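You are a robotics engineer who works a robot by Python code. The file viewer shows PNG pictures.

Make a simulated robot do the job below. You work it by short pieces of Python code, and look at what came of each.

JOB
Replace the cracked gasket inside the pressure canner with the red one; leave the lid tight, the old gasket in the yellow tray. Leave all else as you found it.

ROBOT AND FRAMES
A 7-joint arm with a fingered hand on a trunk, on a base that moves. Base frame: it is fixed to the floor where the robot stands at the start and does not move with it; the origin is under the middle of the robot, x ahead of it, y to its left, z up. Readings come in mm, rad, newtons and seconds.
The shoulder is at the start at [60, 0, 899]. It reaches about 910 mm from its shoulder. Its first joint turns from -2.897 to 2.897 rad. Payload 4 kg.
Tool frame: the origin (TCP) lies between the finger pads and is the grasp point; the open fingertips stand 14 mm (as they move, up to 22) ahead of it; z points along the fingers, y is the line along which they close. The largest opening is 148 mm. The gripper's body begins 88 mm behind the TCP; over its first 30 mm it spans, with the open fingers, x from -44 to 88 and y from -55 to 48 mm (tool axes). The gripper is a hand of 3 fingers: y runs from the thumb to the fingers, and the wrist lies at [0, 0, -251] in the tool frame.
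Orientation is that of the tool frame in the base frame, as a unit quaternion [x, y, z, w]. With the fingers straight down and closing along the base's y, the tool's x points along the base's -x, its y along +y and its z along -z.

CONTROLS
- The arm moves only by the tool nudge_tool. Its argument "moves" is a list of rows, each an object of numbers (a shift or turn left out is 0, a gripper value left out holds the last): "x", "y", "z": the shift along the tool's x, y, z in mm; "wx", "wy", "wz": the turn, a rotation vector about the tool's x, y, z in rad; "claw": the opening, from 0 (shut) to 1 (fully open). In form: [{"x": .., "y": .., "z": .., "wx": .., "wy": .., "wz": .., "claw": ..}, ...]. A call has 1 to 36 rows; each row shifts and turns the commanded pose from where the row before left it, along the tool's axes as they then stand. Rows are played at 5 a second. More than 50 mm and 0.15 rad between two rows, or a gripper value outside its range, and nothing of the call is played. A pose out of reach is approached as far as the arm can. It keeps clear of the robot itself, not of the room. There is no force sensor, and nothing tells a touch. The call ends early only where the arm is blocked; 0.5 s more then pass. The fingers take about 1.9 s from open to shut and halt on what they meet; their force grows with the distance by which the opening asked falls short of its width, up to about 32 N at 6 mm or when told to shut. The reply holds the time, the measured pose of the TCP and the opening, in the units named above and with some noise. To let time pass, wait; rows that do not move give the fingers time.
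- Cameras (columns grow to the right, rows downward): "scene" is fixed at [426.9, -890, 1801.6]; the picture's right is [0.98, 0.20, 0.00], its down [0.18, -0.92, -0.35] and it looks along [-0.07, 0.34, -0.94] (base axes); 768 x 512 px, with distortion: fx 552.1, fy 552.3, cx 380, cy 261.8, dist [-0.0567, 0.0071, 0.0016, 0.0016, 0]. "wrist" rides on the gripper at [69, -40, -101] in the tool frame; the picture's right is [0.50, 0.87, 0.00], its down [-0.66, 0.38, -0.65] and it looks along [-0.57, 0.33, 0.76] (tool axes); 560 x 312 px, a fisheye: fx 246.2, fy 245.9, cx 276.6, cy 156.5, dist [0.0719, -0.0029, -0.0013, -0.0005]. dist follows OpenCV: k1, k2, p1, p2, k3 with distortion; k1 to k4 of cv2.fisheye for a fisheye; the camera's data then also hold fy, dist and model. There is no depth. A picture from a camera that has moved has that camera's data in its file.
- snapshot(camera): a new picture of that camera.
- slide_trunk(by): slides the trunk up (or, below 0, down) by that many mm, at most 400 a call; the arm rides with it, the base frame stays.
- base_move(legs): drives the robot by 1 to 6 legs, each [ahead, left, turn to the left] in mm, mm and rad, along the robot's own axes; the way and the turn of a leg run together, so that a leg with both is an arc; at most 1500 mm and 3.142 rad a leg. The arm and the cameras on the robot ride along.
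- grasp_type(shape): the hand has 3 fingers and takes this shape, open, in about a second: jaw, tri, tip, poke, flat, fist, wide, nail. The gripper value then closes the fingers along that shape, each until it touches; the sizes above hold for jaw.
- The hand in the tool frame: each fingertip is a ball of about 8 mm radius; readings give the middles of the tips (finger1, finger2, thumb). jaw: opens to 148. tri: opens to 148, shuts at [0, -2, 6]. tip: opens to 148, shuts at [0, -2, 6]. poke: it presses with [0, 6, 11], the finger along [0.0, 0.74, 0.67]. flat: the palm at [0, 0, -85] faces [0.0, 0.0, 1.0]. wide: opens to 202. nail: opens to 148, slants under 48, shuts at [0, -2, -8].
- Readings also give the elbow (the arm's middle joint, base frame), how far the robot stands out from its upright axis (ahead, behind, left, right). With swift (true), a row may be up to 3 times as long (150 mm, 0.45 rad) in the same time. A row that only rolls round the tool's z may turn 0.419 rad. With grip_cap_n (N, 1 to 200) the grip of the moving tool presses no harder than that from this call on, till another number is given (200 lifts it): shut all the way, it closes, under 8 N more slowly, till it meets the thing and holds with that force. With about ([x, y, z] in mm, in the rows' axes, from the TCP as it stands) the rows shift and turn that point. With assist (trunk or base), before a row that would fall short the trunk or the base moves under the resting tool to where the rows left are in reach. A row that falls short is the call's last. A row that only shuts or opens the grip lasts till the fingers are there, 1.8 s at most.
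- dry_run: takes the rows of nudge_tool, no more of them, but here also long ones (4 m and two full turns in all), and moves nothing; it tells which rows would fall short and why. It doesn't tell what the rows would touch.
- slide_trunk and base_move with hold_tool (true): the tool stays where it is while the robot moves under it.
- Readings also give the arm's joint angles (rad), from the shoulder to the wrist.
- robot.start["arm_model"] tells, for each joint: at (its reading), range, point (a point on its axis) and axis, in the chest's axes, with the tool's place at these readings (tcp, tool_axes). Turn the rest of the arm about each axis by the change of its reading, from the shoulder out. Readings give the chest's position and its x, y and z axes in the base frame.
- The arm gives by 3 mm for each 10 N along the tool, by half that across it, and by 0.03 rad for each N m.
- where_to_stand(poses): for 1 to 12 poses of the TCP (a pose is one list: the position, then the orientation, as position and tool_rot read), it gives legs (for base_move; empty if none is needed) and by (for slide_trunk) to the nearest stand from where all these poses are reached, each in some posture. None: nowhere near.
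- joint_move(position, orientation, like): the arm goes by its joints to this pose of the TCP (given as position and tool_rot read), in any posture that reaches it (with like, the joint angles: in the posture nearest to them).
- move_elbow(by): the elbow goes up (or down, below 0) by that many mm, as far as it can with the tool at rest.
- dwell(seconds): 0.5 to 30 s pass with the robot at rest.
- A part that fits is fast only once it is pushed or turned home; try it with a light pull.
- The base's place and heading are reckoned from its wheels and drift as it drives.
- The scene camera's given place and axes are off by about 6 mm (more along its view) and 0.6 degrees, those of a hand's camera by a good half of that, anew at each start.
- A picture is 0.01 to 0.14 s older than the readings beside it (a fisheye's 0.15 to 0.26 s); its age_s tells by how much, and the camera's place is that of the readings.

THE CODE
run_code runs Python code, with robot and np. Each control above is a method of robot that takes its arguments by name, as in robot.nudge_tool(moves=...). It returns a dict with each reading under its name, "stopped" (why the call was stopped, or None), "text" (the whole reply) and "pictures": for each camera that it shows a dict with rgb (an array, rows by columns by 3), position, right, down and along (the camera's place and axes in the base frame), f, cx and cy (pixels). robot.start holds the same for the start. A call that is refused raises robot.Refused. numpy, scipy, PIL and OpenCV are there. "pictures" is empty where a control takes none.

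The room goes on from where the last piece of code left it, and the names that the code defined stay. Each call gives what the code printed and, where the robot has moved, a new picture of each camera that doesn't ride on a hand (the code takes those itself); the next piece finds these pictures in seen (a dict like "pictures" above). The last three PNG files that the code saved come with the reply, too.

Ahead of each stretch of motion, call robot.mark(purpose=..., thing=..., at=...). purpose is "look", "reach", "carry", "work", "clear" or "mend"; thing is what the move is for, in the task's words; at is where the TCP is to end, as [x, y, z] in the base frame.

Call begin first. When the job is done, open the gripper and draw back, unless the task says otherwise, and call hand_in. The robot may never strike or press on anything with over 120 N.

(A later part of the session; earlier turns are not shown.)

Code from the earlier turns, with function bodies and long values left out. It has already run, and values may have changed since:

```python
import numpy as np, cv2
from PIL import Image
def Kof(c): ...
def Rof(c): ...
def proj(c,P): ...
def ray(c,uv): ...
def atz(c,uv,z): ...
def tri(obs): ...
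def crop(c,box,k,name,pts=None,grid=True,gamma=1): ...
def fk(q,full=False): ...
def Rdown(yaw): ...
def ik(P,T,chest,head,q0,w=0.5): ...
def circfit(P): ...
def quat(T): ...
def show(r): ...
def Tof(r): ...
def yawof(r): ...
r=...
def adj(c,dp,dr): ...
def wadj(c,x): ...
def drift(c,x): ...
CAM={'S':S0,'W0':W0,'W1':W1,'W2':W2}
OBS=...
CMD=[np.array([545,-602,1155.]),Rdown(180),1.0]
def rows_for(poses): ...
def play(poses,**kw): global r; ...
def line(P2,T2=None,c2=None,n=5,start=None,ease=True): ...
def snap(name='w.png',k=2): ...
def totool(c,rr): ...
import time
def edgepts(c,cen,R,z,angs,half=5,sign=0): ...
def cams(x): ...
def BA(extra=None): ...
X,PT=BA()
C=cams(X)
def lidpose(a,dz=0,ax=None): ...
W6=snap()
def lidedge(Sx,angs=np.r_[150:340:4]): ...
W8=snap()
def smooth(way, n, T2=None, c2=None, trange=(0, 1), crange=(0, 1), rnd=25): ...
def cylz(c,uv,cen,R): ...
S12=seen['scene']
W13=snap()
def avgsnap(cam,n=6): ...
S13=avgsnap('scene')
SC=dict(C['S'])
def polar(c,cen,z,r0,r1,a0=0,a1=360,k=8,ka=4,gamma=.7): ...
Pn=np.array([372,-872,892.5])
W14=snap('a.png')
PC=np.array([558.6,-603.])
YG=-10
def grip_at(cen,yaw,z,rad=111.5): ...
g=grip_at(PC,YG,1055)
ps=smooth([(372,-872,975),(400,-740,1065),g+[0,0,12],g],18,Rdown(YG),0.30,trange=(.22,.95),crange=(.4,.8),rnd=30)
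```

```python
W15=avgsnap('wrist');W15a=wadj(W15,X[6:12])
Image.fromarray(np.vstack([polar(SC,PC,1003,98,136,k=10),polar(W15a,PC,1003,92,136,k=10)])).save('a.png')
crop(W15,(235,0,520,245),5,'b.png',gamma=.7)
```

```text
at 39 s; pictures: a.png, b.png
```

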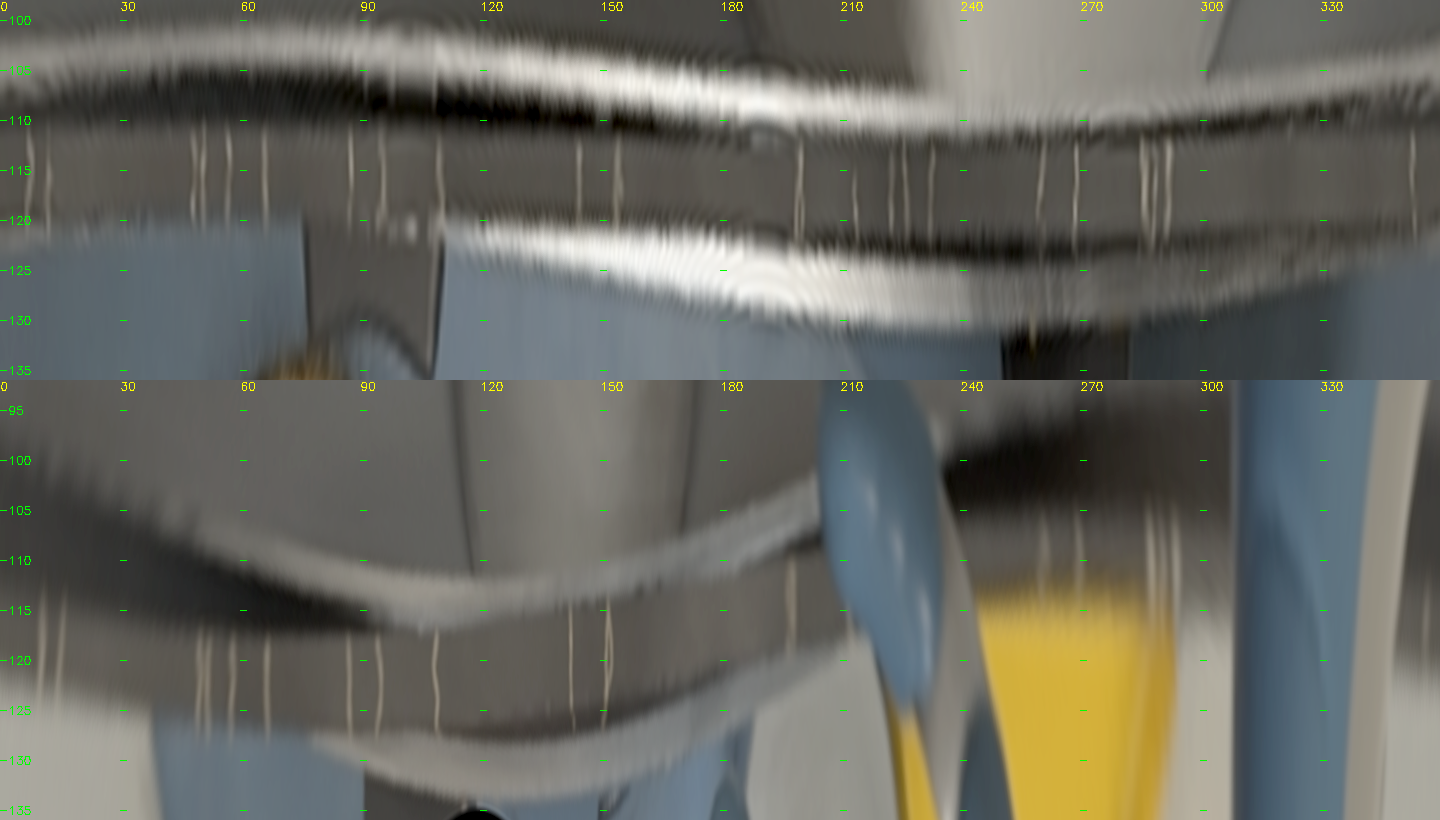

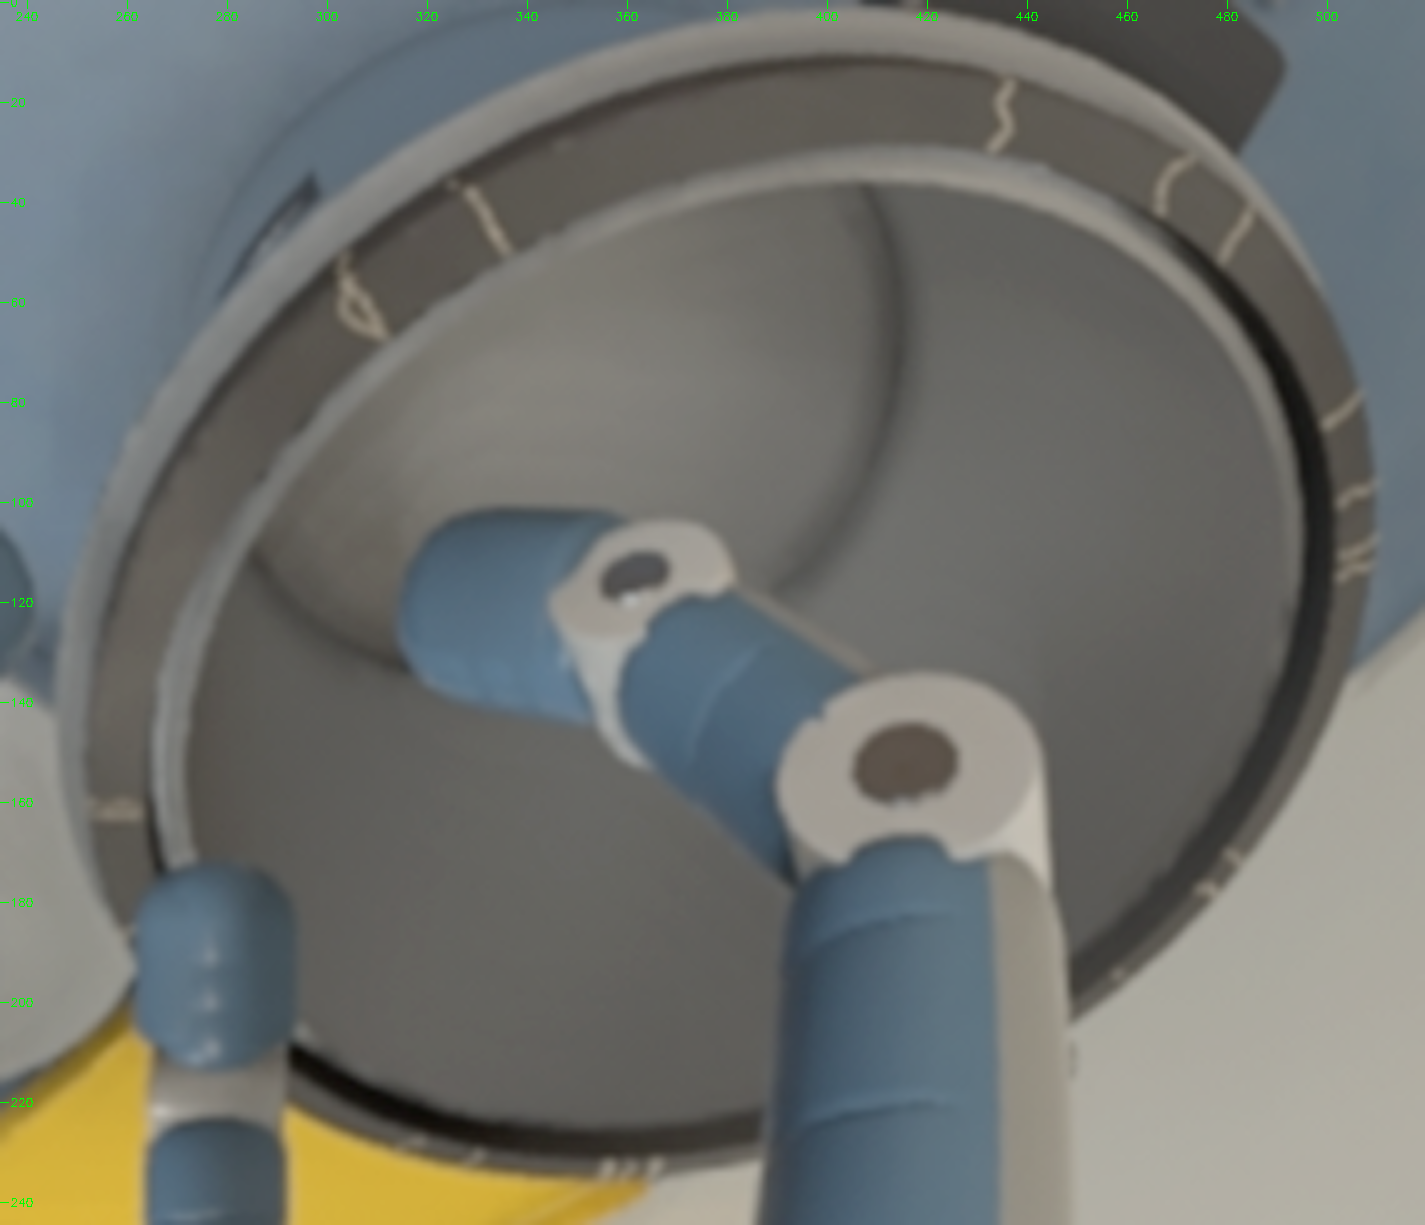

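```python
def pol2px(c,cen,z,a,rr): return tuple(proj(c,[cen[0]+rr*np.cos(np.radians(a)),cen[1]+rr*np.sin(np.radians(a)),z])[0])
cs=[(7.5,115.8),(12.2,115.8),(57.3,115.5),(66.2,115.5),(87.8,115.6),(95.5,115.6),(110,115.7),(144.8,116),(154.5,116.3),(199.8,117.1),(260.5,117.3),(269,117.3),(292.3,117)]
cw=[(10.5,118.3),(15.2,118.6),(58,122),(66.8,122.2),(87.2,122.3),(94.8,122.3),(109,122.3),(142.8,121.3),(152,120.5),(197.8,114.7),(261.2,110.3),(269.8,110.3),(293.8,110.5)]
CAM['W15']=W15;CAM['W13']=W13;CAM['W8']=W8;CAM['W6']=W6
for i,(a,b) in enumerate(zip(cs,cw)): OBS['k%d'%i]={'S':pol2px(SC,PC,1003,*a),'W15':pol2px(W15a,PC,1003,*b)}
crop(W13,(440,120,560,220),6,'a.png');
a1=cv2.resize(W8['rgb'][50:230,420:540],None,fx=5,fy=5,interpolation=cv2.INTER_CUBIC)
crop(W15,(150,170,380,305),6,'b.png');
S15=avgsnap('scene');crop(S15,(300,360,470,512),7,'c.png')
```

```text
at 39 s; pictures: a.png, b.png, c.png
```

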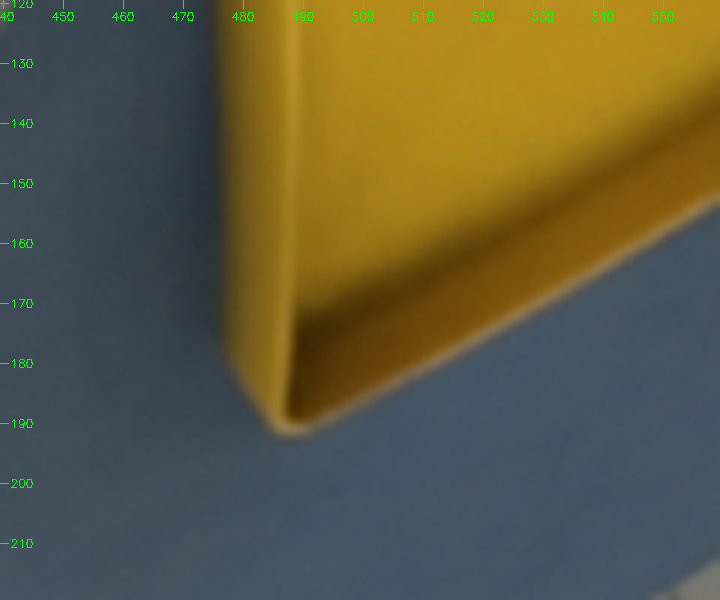

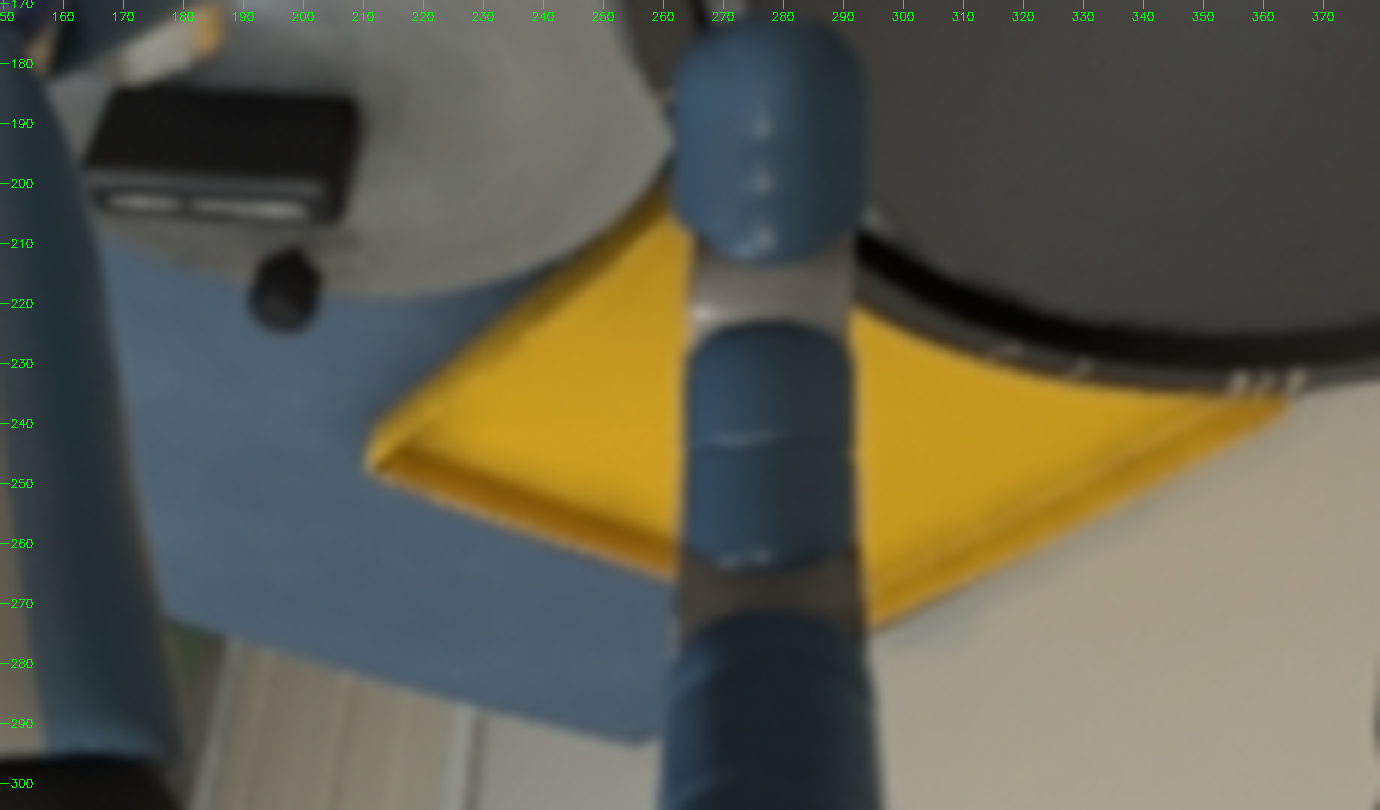

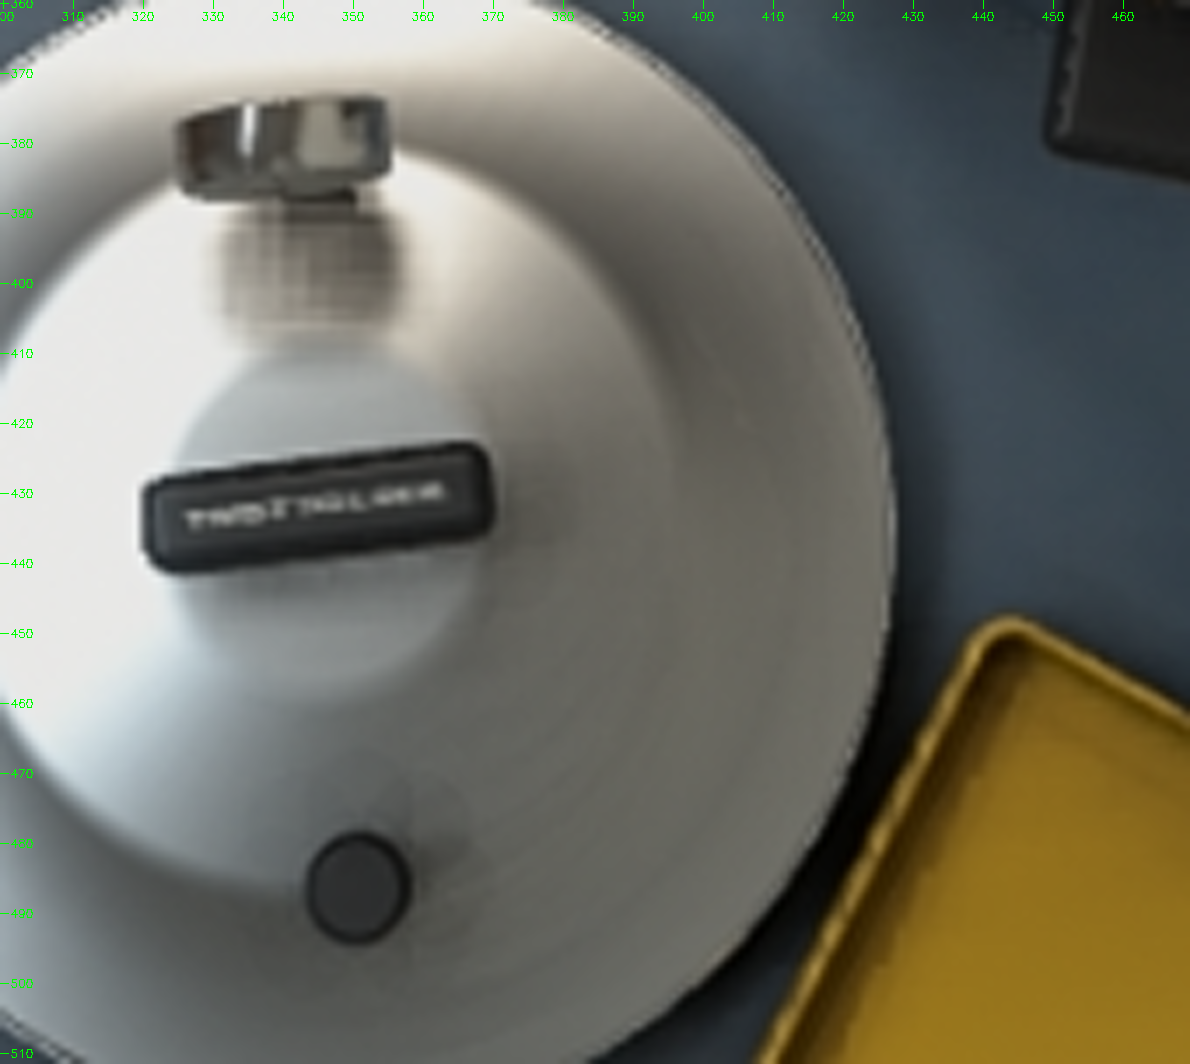

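```python
CAM['W14']=W14
OBS['T2']={'S':(327.5,433.8),'W14':(254,196.5),'W15':(168.5,202.8)}
OBS['K2']={'S':(361.5,429.8),'W14':(297,113.5),'W15':(199,204.5)}
OBS['weight2']={'S':(350.7,486.5),'W15':(196.5,221)}
OBS['t2']={'W1':(192,169.5),'W13':(487.5,190.5),'W15':(211.5,247.3)}
OBS['t3']={'W1':(169.5,212.5),'W8':(515.5,171)}
OBS['t4']={'W1':(231,233.5),'W8':(522,73)}
OBS['c3']={'W8':(516.5,209),'W15':(256,293.7)}
OBS['tray']['W6']=(461.5,21.5)
OBS['c1']['W6']=(57.5,171);OBS['b1']['W6']=(54.5,153.5)
def extra(P,C):
    zs=np.array([P['k%d'%i][2] for i in range(13)]);tz=np.array([P[k][2] for k in('tray','t2','t3','t4')])
    return np.r_[(zs-zs.mean())/.3,(tz-tz.mean())/.5,(P['T2'][2]-P['K2'][2])/.5,(P['c3'][2]-P['c1'][2])/.5,(P['weight2'][2]-P['T2'][2]-P['weight'][2]+P['T'][2])/.5,
      (np.linalg.norm(P['T']-P['K'])-np.linalg.norm(P['T2']-P['K2']))/.5]
X,PT=BA(extra);C=cams(X)
KP=np.array([PT['k%d'%i] for i in range(13)]);print(circfit(KP),KP[:,2].mean())
```

```text
rms 0.8873095019856496 max 6.675691794160438
[ 0.17 -0.77  1.09 -1.65 -0.72 -0.42 -0.68 -1.38  0.04  0.29 -0.4  -0.26  0.55  0.45  0.02 -0.47] [ 5.46  4.54  0.   -2.35]
[[-0.11 -0.05  0.28 -0.47  0.09  0.2 ]
 [ 0.05  0.15  0.24  0.18 -0.53  1.59]
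 [-0.1  -2.15 -0.24 -1.09  1.03  5.03]
 [ 0.43 -0.18 -0.26  0.23 -0.19  0.2 ]
 [-0.87  2.5   1.97  0.18 -0.   -0.07]
 [-0.21 -1.88 -0.11 -0.98  0.43 -1.52]
 [-0.06  0.11 -0.23  0.39  0.05 -0.07]
 [-0.21 -0.11  0.12 -0.6   0.23 -3.43]
 [ 0.41  0.18 -0.49 -0.25 -1.45 -0.63]
 [ 0.9   0.67 -0.61  0.3  -0.33  0.04]]
b1 [507.41 -66.89 825.76] [2.14 3.66 4.14]
b2 [ 767.71 -136.17  825.8 ] [2.94 3.6  4.17]
b3 [ 699.13 -393.59  825.8 ] [2.16 2.32 4.16]
b4 [ 438.87 -326.16  825.64] [1.64 2.32 4.14]
c1 [458.38  -9.24 814.46] [2.38 4.2  4.51]
c2 [1055.82 -174.53  814.51] [4.63 3.98 4.52]
knob [ 604.21 -230.15  830.66] [2.03 3.   4.35]
tray [ 536.64 -854.11  841.35] [1.47 1.35 3.61]
gauge [ 629.52 -603.78 1068.49] [1.08 1.37 4.02]
weight [ 475.64 -600.15 1046.55] [0.95 1.05 3.46]
T [ 558.91 -573.32 1066.82] [0.69 1.3  3.5 ]
K [ 558.79 -628.51 1066.64] [0.66 0.96 3.53]
k0 [ 674.42 -586.57 1001.61] [1.35 1.23 3.38]
k1 [ 672.72 -577.05 1001.59] [1.36 1.24 3.38]
k2 [ 622.12 -504.11 1001.67] [1.26 1.33 3.38]
k3 [ 605.98 -495.22 1001.63] [1.19 1.32 3.38]
k4 [ 563.91 -485.13 1001.66] [1.06 1.31 3.38]
k5 [ 547.94 -485.3  1001.62] [0.98 1.3  3.38]
k6 [ 518.61 -491.3  1001.58] [0.89 1.26 3.38]
k7 [ 461.7  -533.3  1001.57] [0.79 1.1  3.38]
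k8 [ 451.79 -550.12 1001.57] [0.78 1.07 3.38]
k9 [ 448.12 -642.28 1001.7 ] [0.77 1.11 3.37]
k10 [ 540.34 -717.96 1001.67] [1.14 1.05 3.37]
k11 [ 557.26 -719.59 1001.64] [1.03 1.05 3.37]
k12 [ 603.34 -710.7  1001.6 ] [1.07 1.08 3.37]
T2 [ 348.32 -870.84  906.8 ] [1.33 1.12 3.46]
K2 [ 400.7  -854.39  906.89] [1.01 1.04 3.51]
weight2 [ 400.45 -940.26  886.44] [1.44 1.58 3.58]
t2 [  449.15 -1123.04   841.55] [1.58 3.39 3.61]
t3 [  729.76 -1215.6    841.54] [6.53 3.18 3.64]
t4 [ 812.78 -939.34  841.39] [4.29 2.66 3.64]
c3 [  702.06 -1529.47   814.41] [ 9.57 12.62  4.53]
(array([ 557.75, -602.1 ]), np.float64(117.468208304202), np.float64(0.3749535813061229)) 1001.6261492520127
at 39 s; pictures: none, as the robot has not moved
```

```python
PC=np.array([557.8,-602.1]);ZT=1001.6
W15a=dict(C['W15']);SC=dict(C['S']);SC['rgb']=S13['rgb']
def trace(c,cen,z,angs,rfun,half,sign,sm=1.0):
    g=c['rgb'].astype(np.float32).mean(2);out=[]
    for a in angs:
        R=rfun(a);rr=np.arange(R-half,R+half,.1);I=0
        for da in (-.6,0,.6):
            uv=proj(c,np.c_[cen[0]+rr*np.cos(np.radians(a+da)),cen[1]+rr*np.sin(np.radians(a+da)),np.full(len(rr),z)])
            I=I+cv2.remap(g,uv[:,0].astype(np.float32)[None],uv[:,1].astype(np.float32)[None],cv2.INTER_CUBIC)[0]
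        from scipy.ndimage import gaussian_filter1d
        gr=gaussian_filter1d(I,5*sm,order=1,mode='nearest');gr=np.abs(gr) if sign==0 else sign*gr;i=gr.argmax()
        if 0<i<len(rr)-1: out.append(proj(c,[cen[0]+rr[i]*np.cos(np.radians(a)),cen[1]+rr[i]*np.sin(np.radians(a)),z])[0])
    return np.array(out)
Image.fromarray(np.vstack([polar(W15a,PC,ZT,100,132,k=12),polar(W15a,PC,ZT-8,100,132,k=12),polar(SC,PC,ZT-8,100,132,k=12)])).save('a.png')
```

```text
at 39 s; pictures: a.png
```

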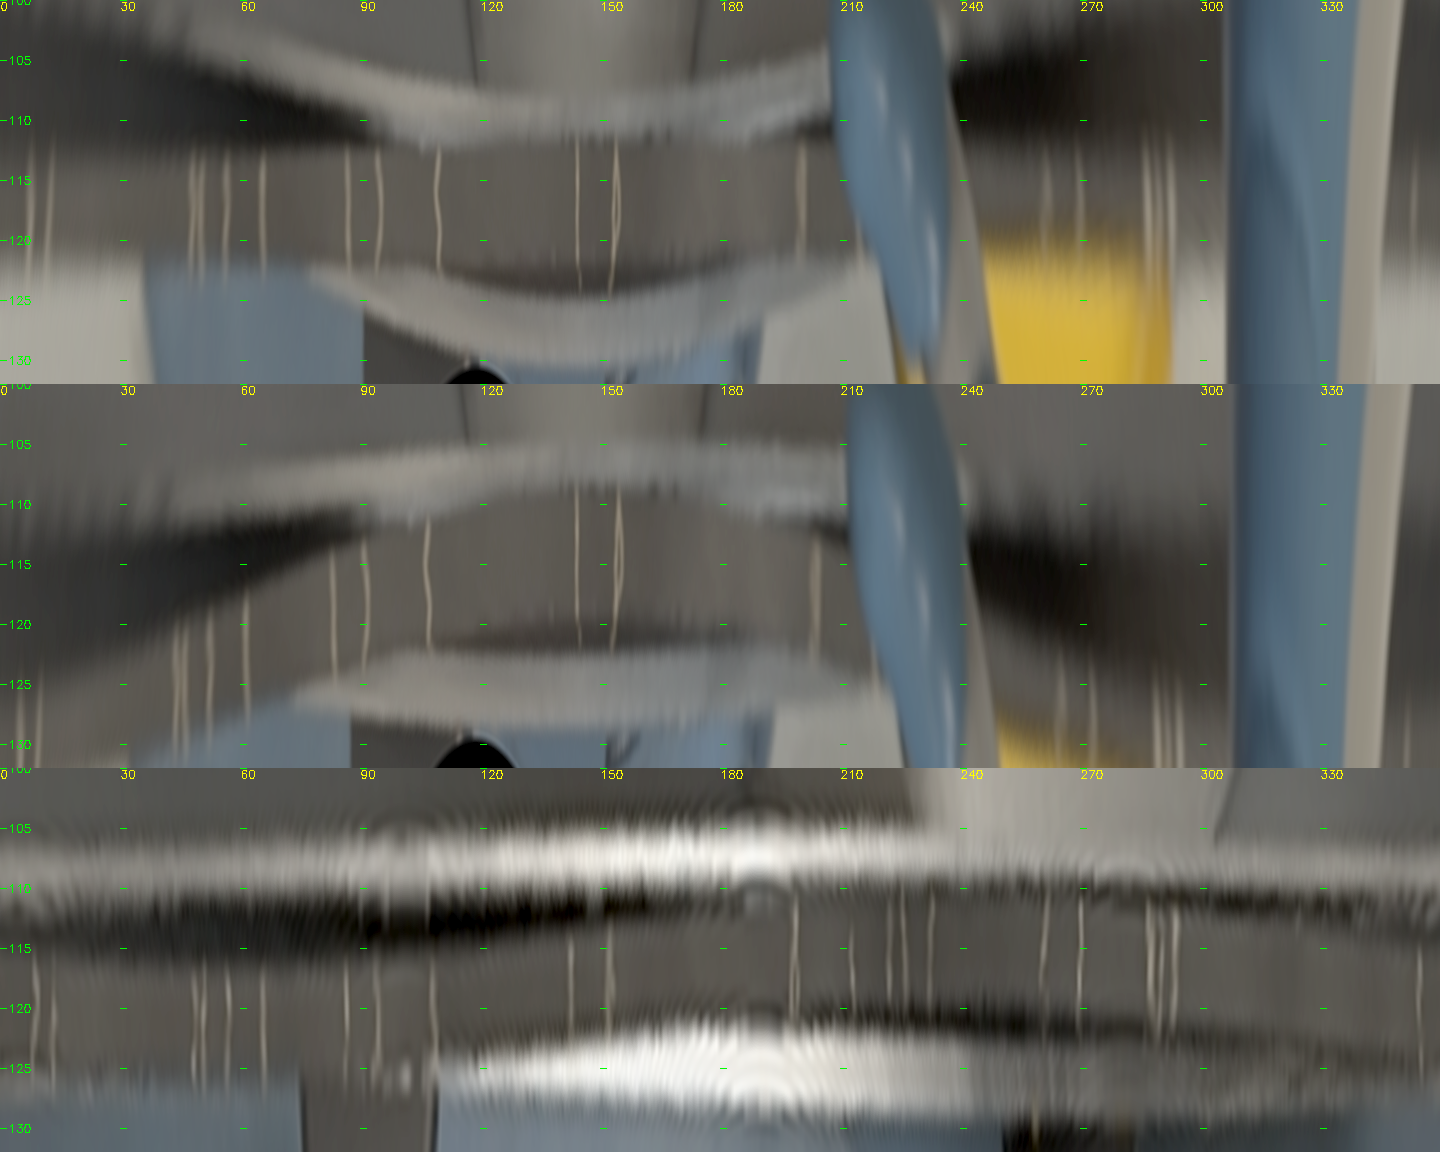

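```python
play(line(grip_at(PC,YG,1019),None,0.195,n=5));print(r['fingertips']);time.sleep(.3);r16=r
W16=avgsnap('wrist',4);W16a=wadj(W16,X[6:12])
Image.fromarray(np.vstack([polar(W16a,PC,ZT,100,132,k=12),polar(W16a,PC,ZT-8,100,132,k=12)])).save('a.png')
tips=np.array(r['fingertips'])@Tof(r).T+r['position'];print(tips,np.hypot(*(tips[:,:2]-PC).T))
crop(W16,(180,20,380,240),5,'b.png',gamma=.7,pts=proj(W16a,tips))
```

```text
{'time_s': 40.9, 'position': [447.6, -583.3, 1018.3], 'width': 28.2, 'joint angles': [-0.473, 0.298, -0.237, 1.838, 0.084, 1.016, 0.11], 'stopped': None} yaw -10.14 tilt [0.01 0.16]
  err [-0.39 -0.56 -0.7 ] rot err deg [ 0.16 -0.01 -0.14]
[[20.2, 10.5, 6.1], [-19.5, 11.0, 5.5], [-0.1, -22.2, 5.8]]
[[ 461.49 -565.25 1012.25]
 [ 455.   -604.42 1012.74]
 [ 425.73 -579.47 1012.51]] [103.12 102.83 133.99]
at 41 s; pictures: scene, a.png, b.png
```

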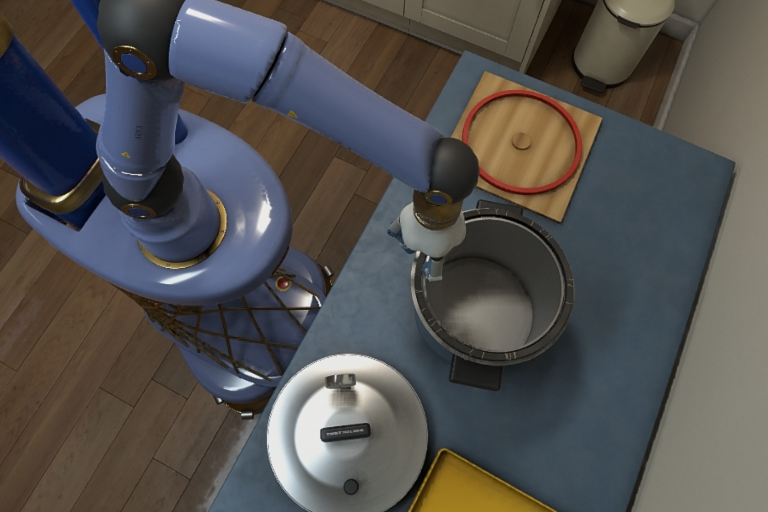

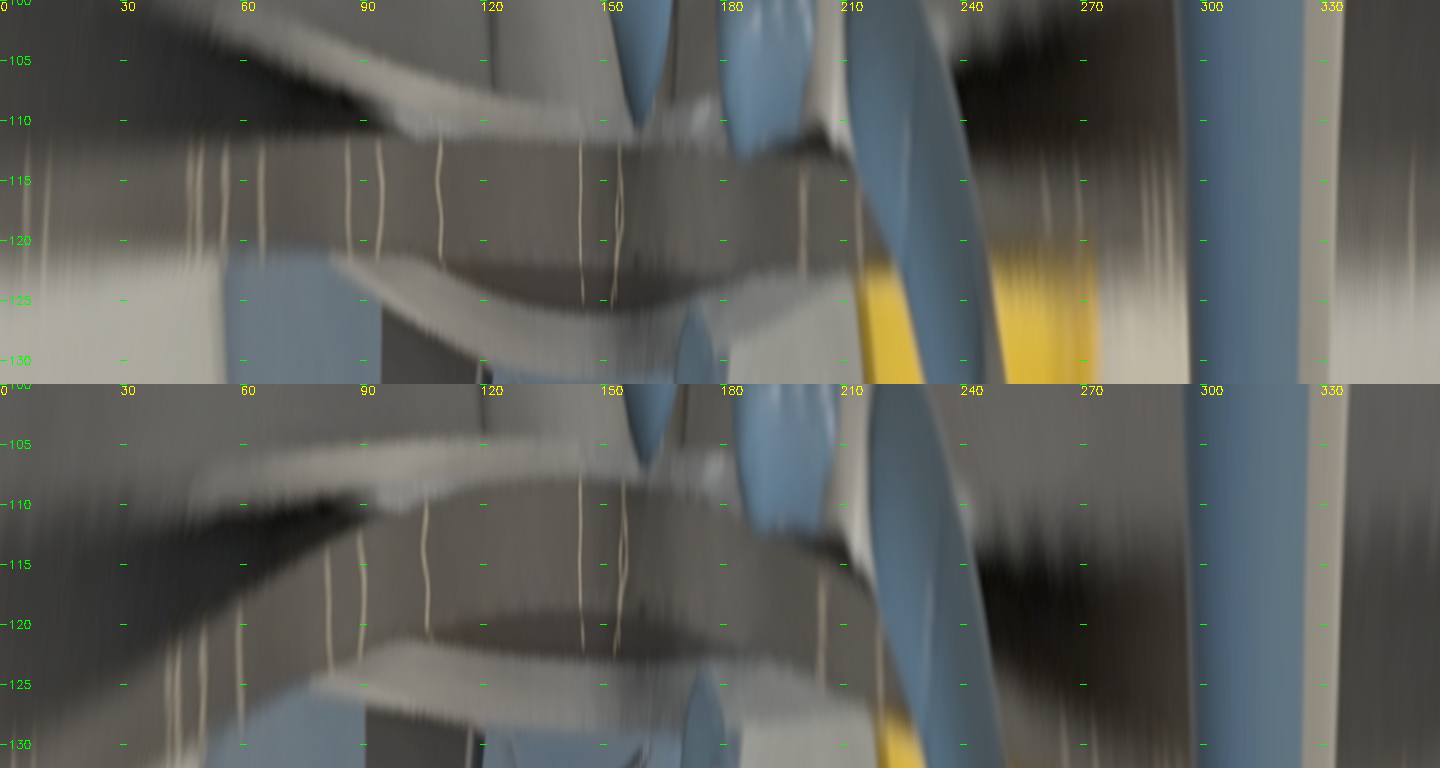

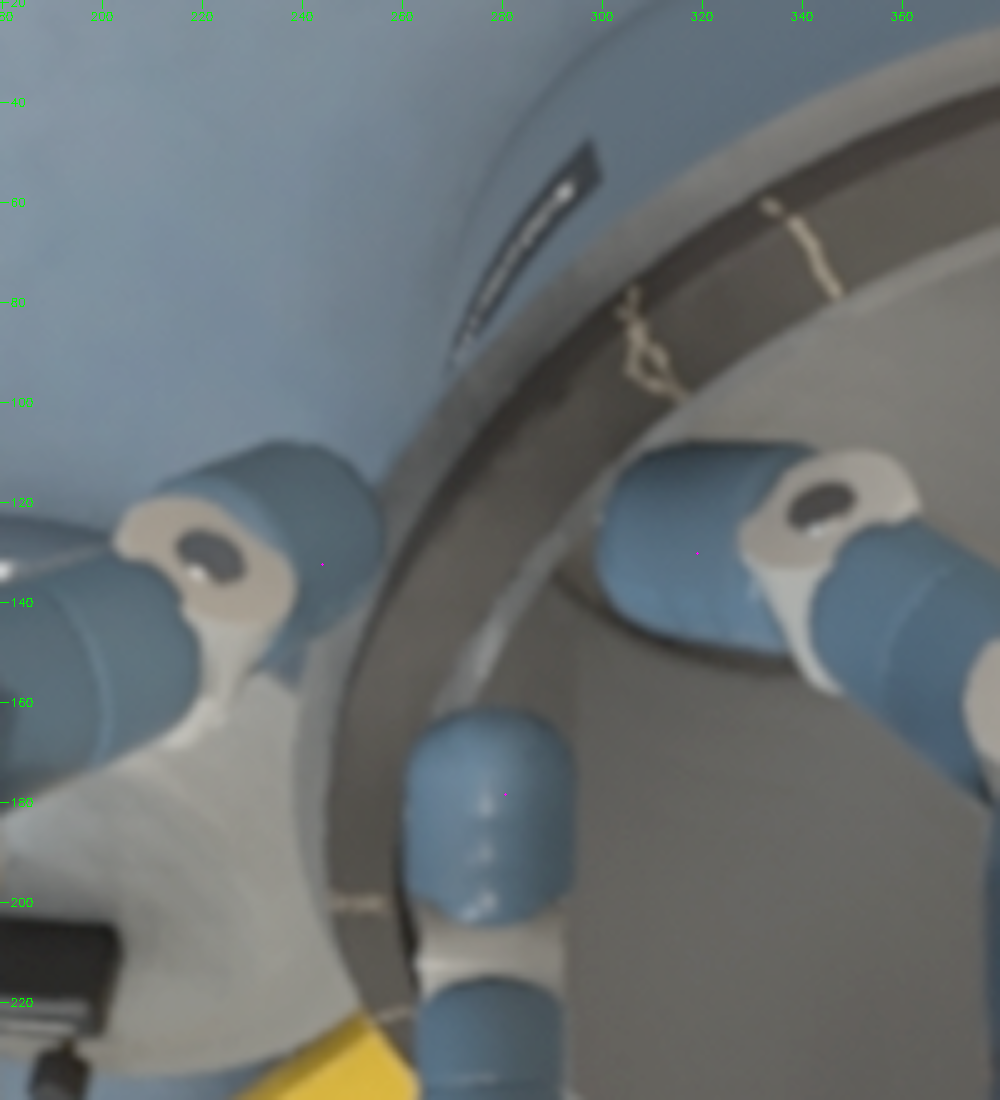

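```python
RHO=109.5
play([(grip_at(PC,YG,z,rad),CMD[1],None) for z,rad in ((1016.5,110),(1013,RHO),(1009.5,RHO),(1007,RHO),(1006,RHO))]);print(r['fingertips']);time.sleep(.3);r17=r
W17=avgsnap('wrist',4);W17a=wadj(W17,X[6:12])
tips=np.array(r['fingertips'])@Tof(r).T+r['position'];print(tips,np.hypot(*(tips[:,:2]-PC).T))
Image.fromarray(np.vstack([polar(W17a,PC,ZT,100,132,k=12)])).save('a.png')
crop(W17,(180,20,380,240),5,'b.png',gamma=.7,pts=proj(W17a,tips))
```

```text
{'time_s': 42.4, 'position': [450.0, -582.2, 1011.3], 'width': 29.5, 'joint angles': [-0.468, 0.312, -0.232, 1.847, 0.096, 0.988, 0.103], 'stopped': None} yaw -10.39 tilt [0.53 0.44]
  err [0.04 0.89 5.3 ] rot err deg [ 0.44 -0.53 -0.39]
[[19.0, 11.3, 5.0], [-19.5, 11.0, 5.5], [-0.1, -22.2, 5.8]]
[[ 464.59 -565.51 1006.56]
 [ 457.35 -603.32 1005.71]
 [ 428.2  -578.25 1005.33]] [100.14 100.45 131.78]
at 42 s; pictures: scene, a.png, b.png
```

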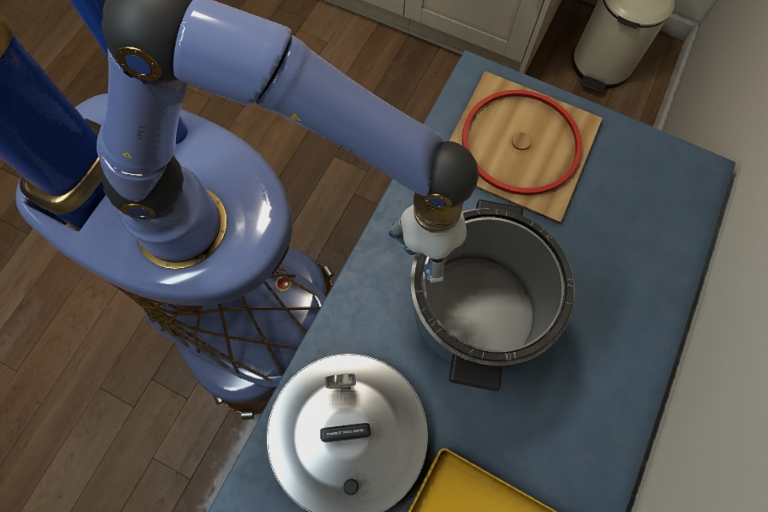

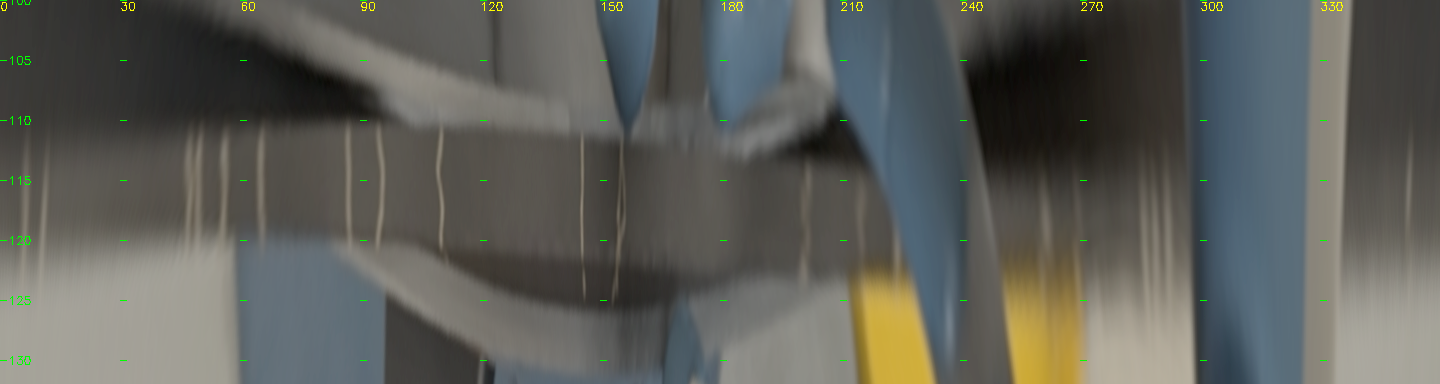

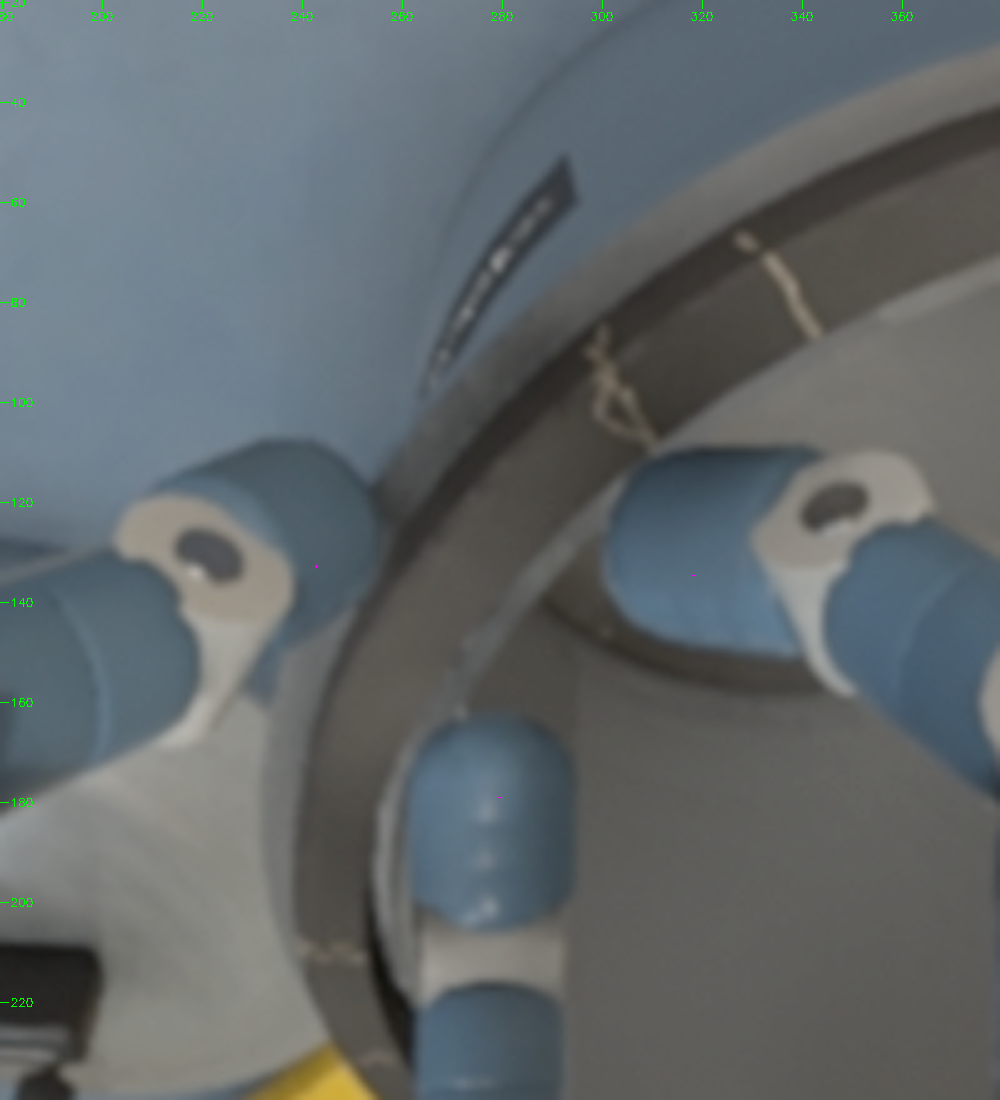

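```python
robot.mark(purpose='reach',thing='cracked gasket',at=grip_at(PC,YG,1007,108).tolist())
play([(grip_at(PC,YG,z,rad),CMD[1],c_) for z,rad,c_ in ((1012.5,RHO,0.195),(1013,108.5,0.23),(1012,108,0.23),(1009,108,0.23),(1007,108,0.23))]);print(r['fingertips']);time.sleep(.3);r18=r
W18=avgsnap('wrist',4);W18a=wadj(W18,X[6:12])
tips=np.array(r['fingertips'])@Tof(r).T+r['position'];print(tips,np.hypot(*(tips[:,:2]-PC).T))
Image.fromarray(np.vstack([polar(W18a,PC,ZT,100,132,k=12)])).save('a.png')
crop(W18,(180,20,380,240),5,'b.png',gamma=.7,pts=proj(W18a,tips))
```

```text
{'time_s': 43.9, 'position': [450.0, -583.5, 1010.3], 'width': 34.4, 'joint angles': [-0.464, 0.316, -0.232, 1.84, 0.096, 0.993, 0.098], 'stopped': None} yaw -10.23 tilt [0.2  0.47]
  err [-1.44 -0.15  3.3 ] rot err deg [ 0.47 -0.2  -0.23]
[[21.9, 10.3, 5.0], [-22.5, 12.5, 5.7], [-0.1, -25.6, 6.2]]
[[ 464.04 -563.74 1005.51]
 [ 458.33 -607.81 1004.43]
 [ 424.81 -579.   1004.05]] [101.3   99.64 134.98]
at 44 s; pictures: scene, a.png, b.png
```

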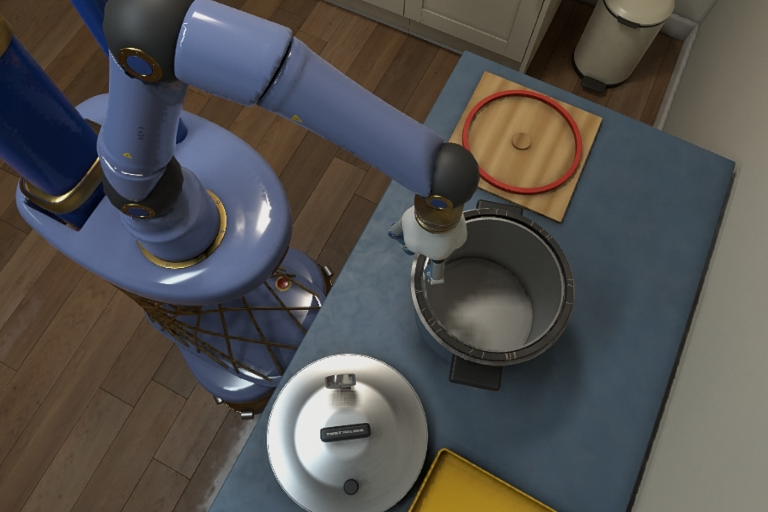

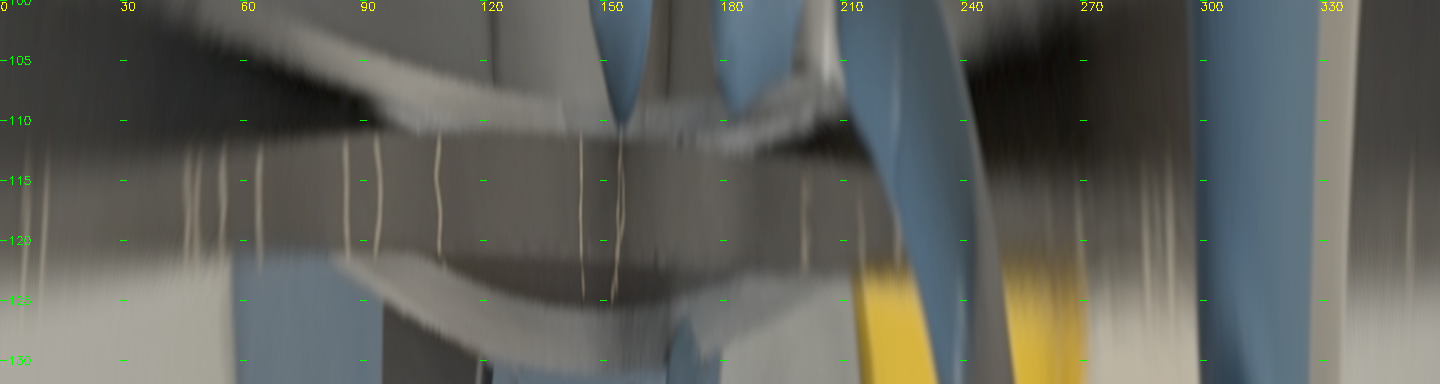

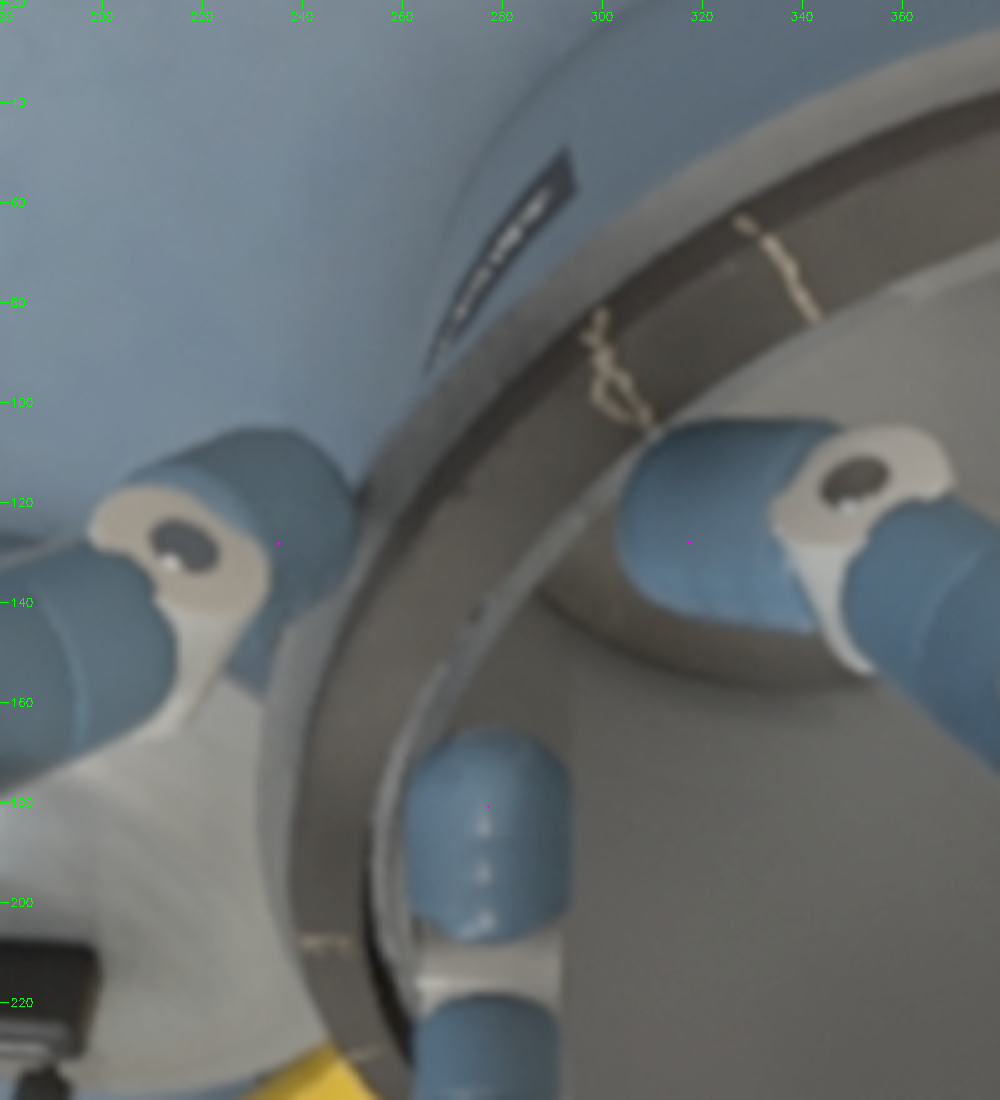

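```python
RHO=110.8
robot.mark(purpose='reach',thing='cracked gasket: pinch',at=grip_at(PC,YG,1011.5,RHO).tolist())
play([(grip_at(PC,YG,1010.5,109.5),CMD[1],None),(grip_at(PC,YG,1011.7,RHO),CMD[1],None),(grip_at(PC,YG,1011.7,RHO),CMD[1],0.0)],grip_cap_n=20);print(r['fingertips']);time.sleep(.3);r19=r
W19=avgsnap('wrist',4);W19a=wadj(W19,X[6:12])
tips=np.array(r['fingertips'])@Tof(r).T+r['position'];print(tips,np.hypot(*(tips[:,:2]-PC).T))
Image.fromarray(np.vstack([polar(W19a,PC,ZT,100,132,k=12)])).save('a.png')
crop(W19,(180,20,380,240),5,'b.png',gamma=.7,pts=proj(W19a,tips))
```

```text
{'time_s': 46.0, 'position': [447.8, -584.1, 1012.7], 'width': 7.1, 'joint angles': [-0.471, 0.305, -0.236, 1.847, 0.082, 1.0, 0.11], 'stopped': None} yaw -10.30 tilt [ 0.07 -0.09]
  err [-0.88 -1.24  1.  ] rot err deg [-0.09 -0.07 -0.3 ]
[[7.7, 6.0, 6.8], [-10.0, 6.4, 6.7], [-0.2, -13.7, 6.9]]
[[ 455.09 -577.61 1005.9 ]
 [ 452.32 -595.09 1006.02]
 [ 434.29 -581.86 1005.78]] [105.59 105.72 125.15]
at 46 s; pictures: scene, a.png, b.png
```

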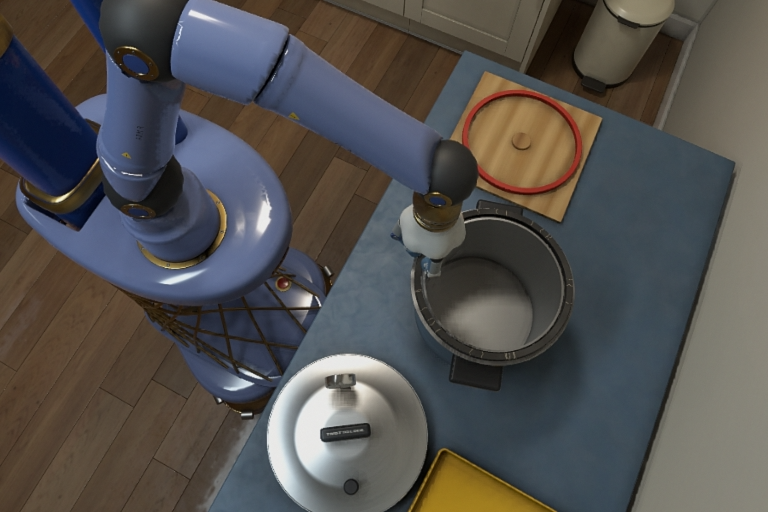

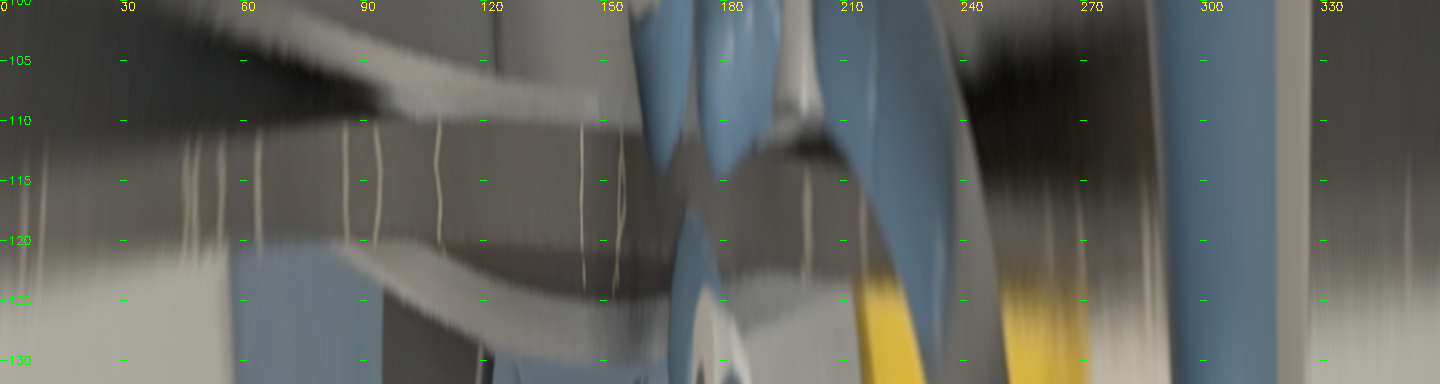

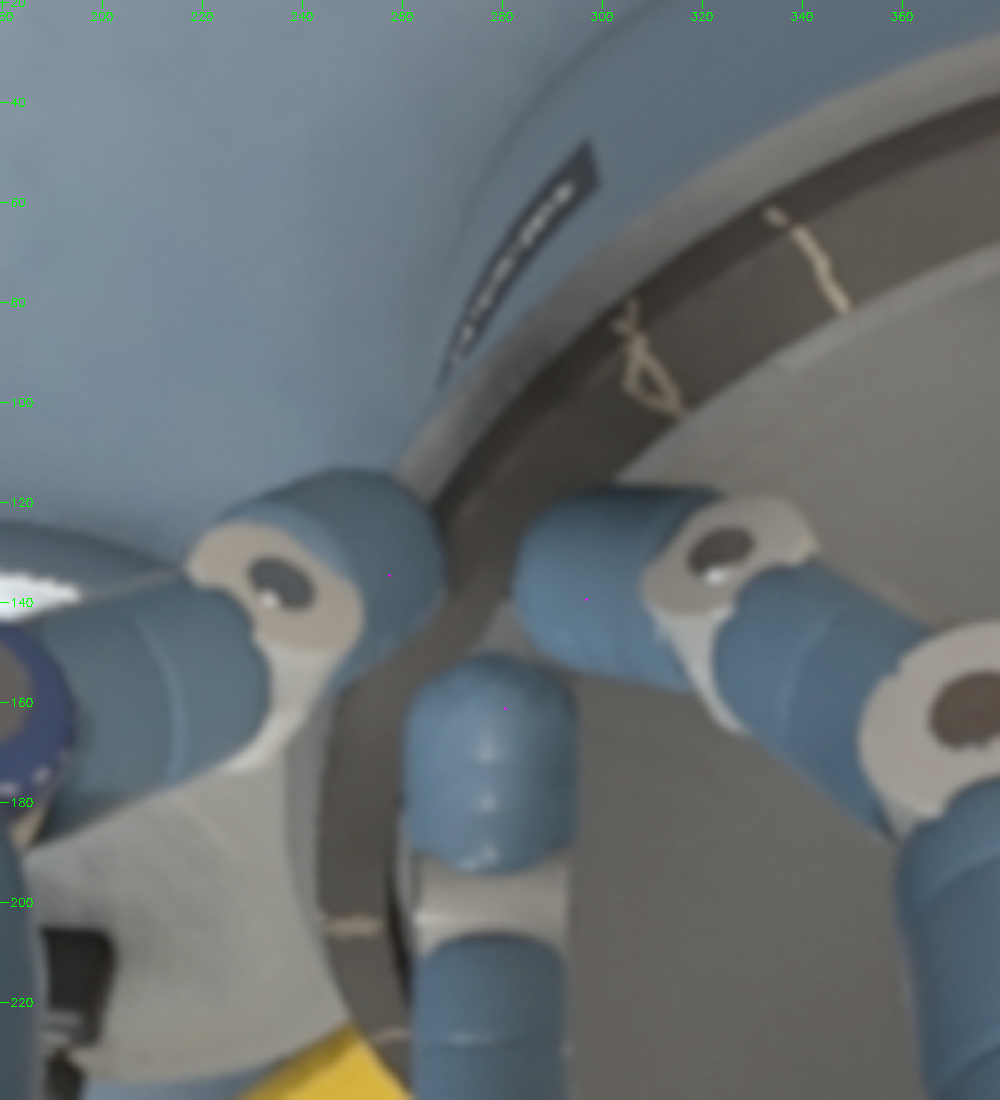

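```python
robot.mark(purpose='carry',thing='cracked gasket',at=[545,-965,845])
P0=CMD[0].copy()
play([(P0+[0,0,d],CMD[1],None) for d in (1.5,3,5,7.5,10,13,16)]);print(r['fingertips']);time.sleep(.3);r20=r
W20=snap();S20=avgsnap('scene',3);crop(S20,(380,185,590,395),5,'a.png',gamma=.7)
```

```text
{'time_s': 47.9, 'position': [448.7, -582.1, 1027.6], 'width': 4.6, 'joint angles': [-0.471, 0.286, -0.234, 1.826, 0.079, 1.038, 0.113], 'stopped': None} yaw -10.23 tilt [-0.06  0.25]
  err [ 0.02  0.76 -0.1 ] rot err deg [ 0.25  0.06 -0.23]
[[4.5, 3.8, 5.5], [-5.7, 4.2, 5.3], [-0.6, -9.7, 3.5]]
at 48 s; pictures: scene, w.png, a.png
```

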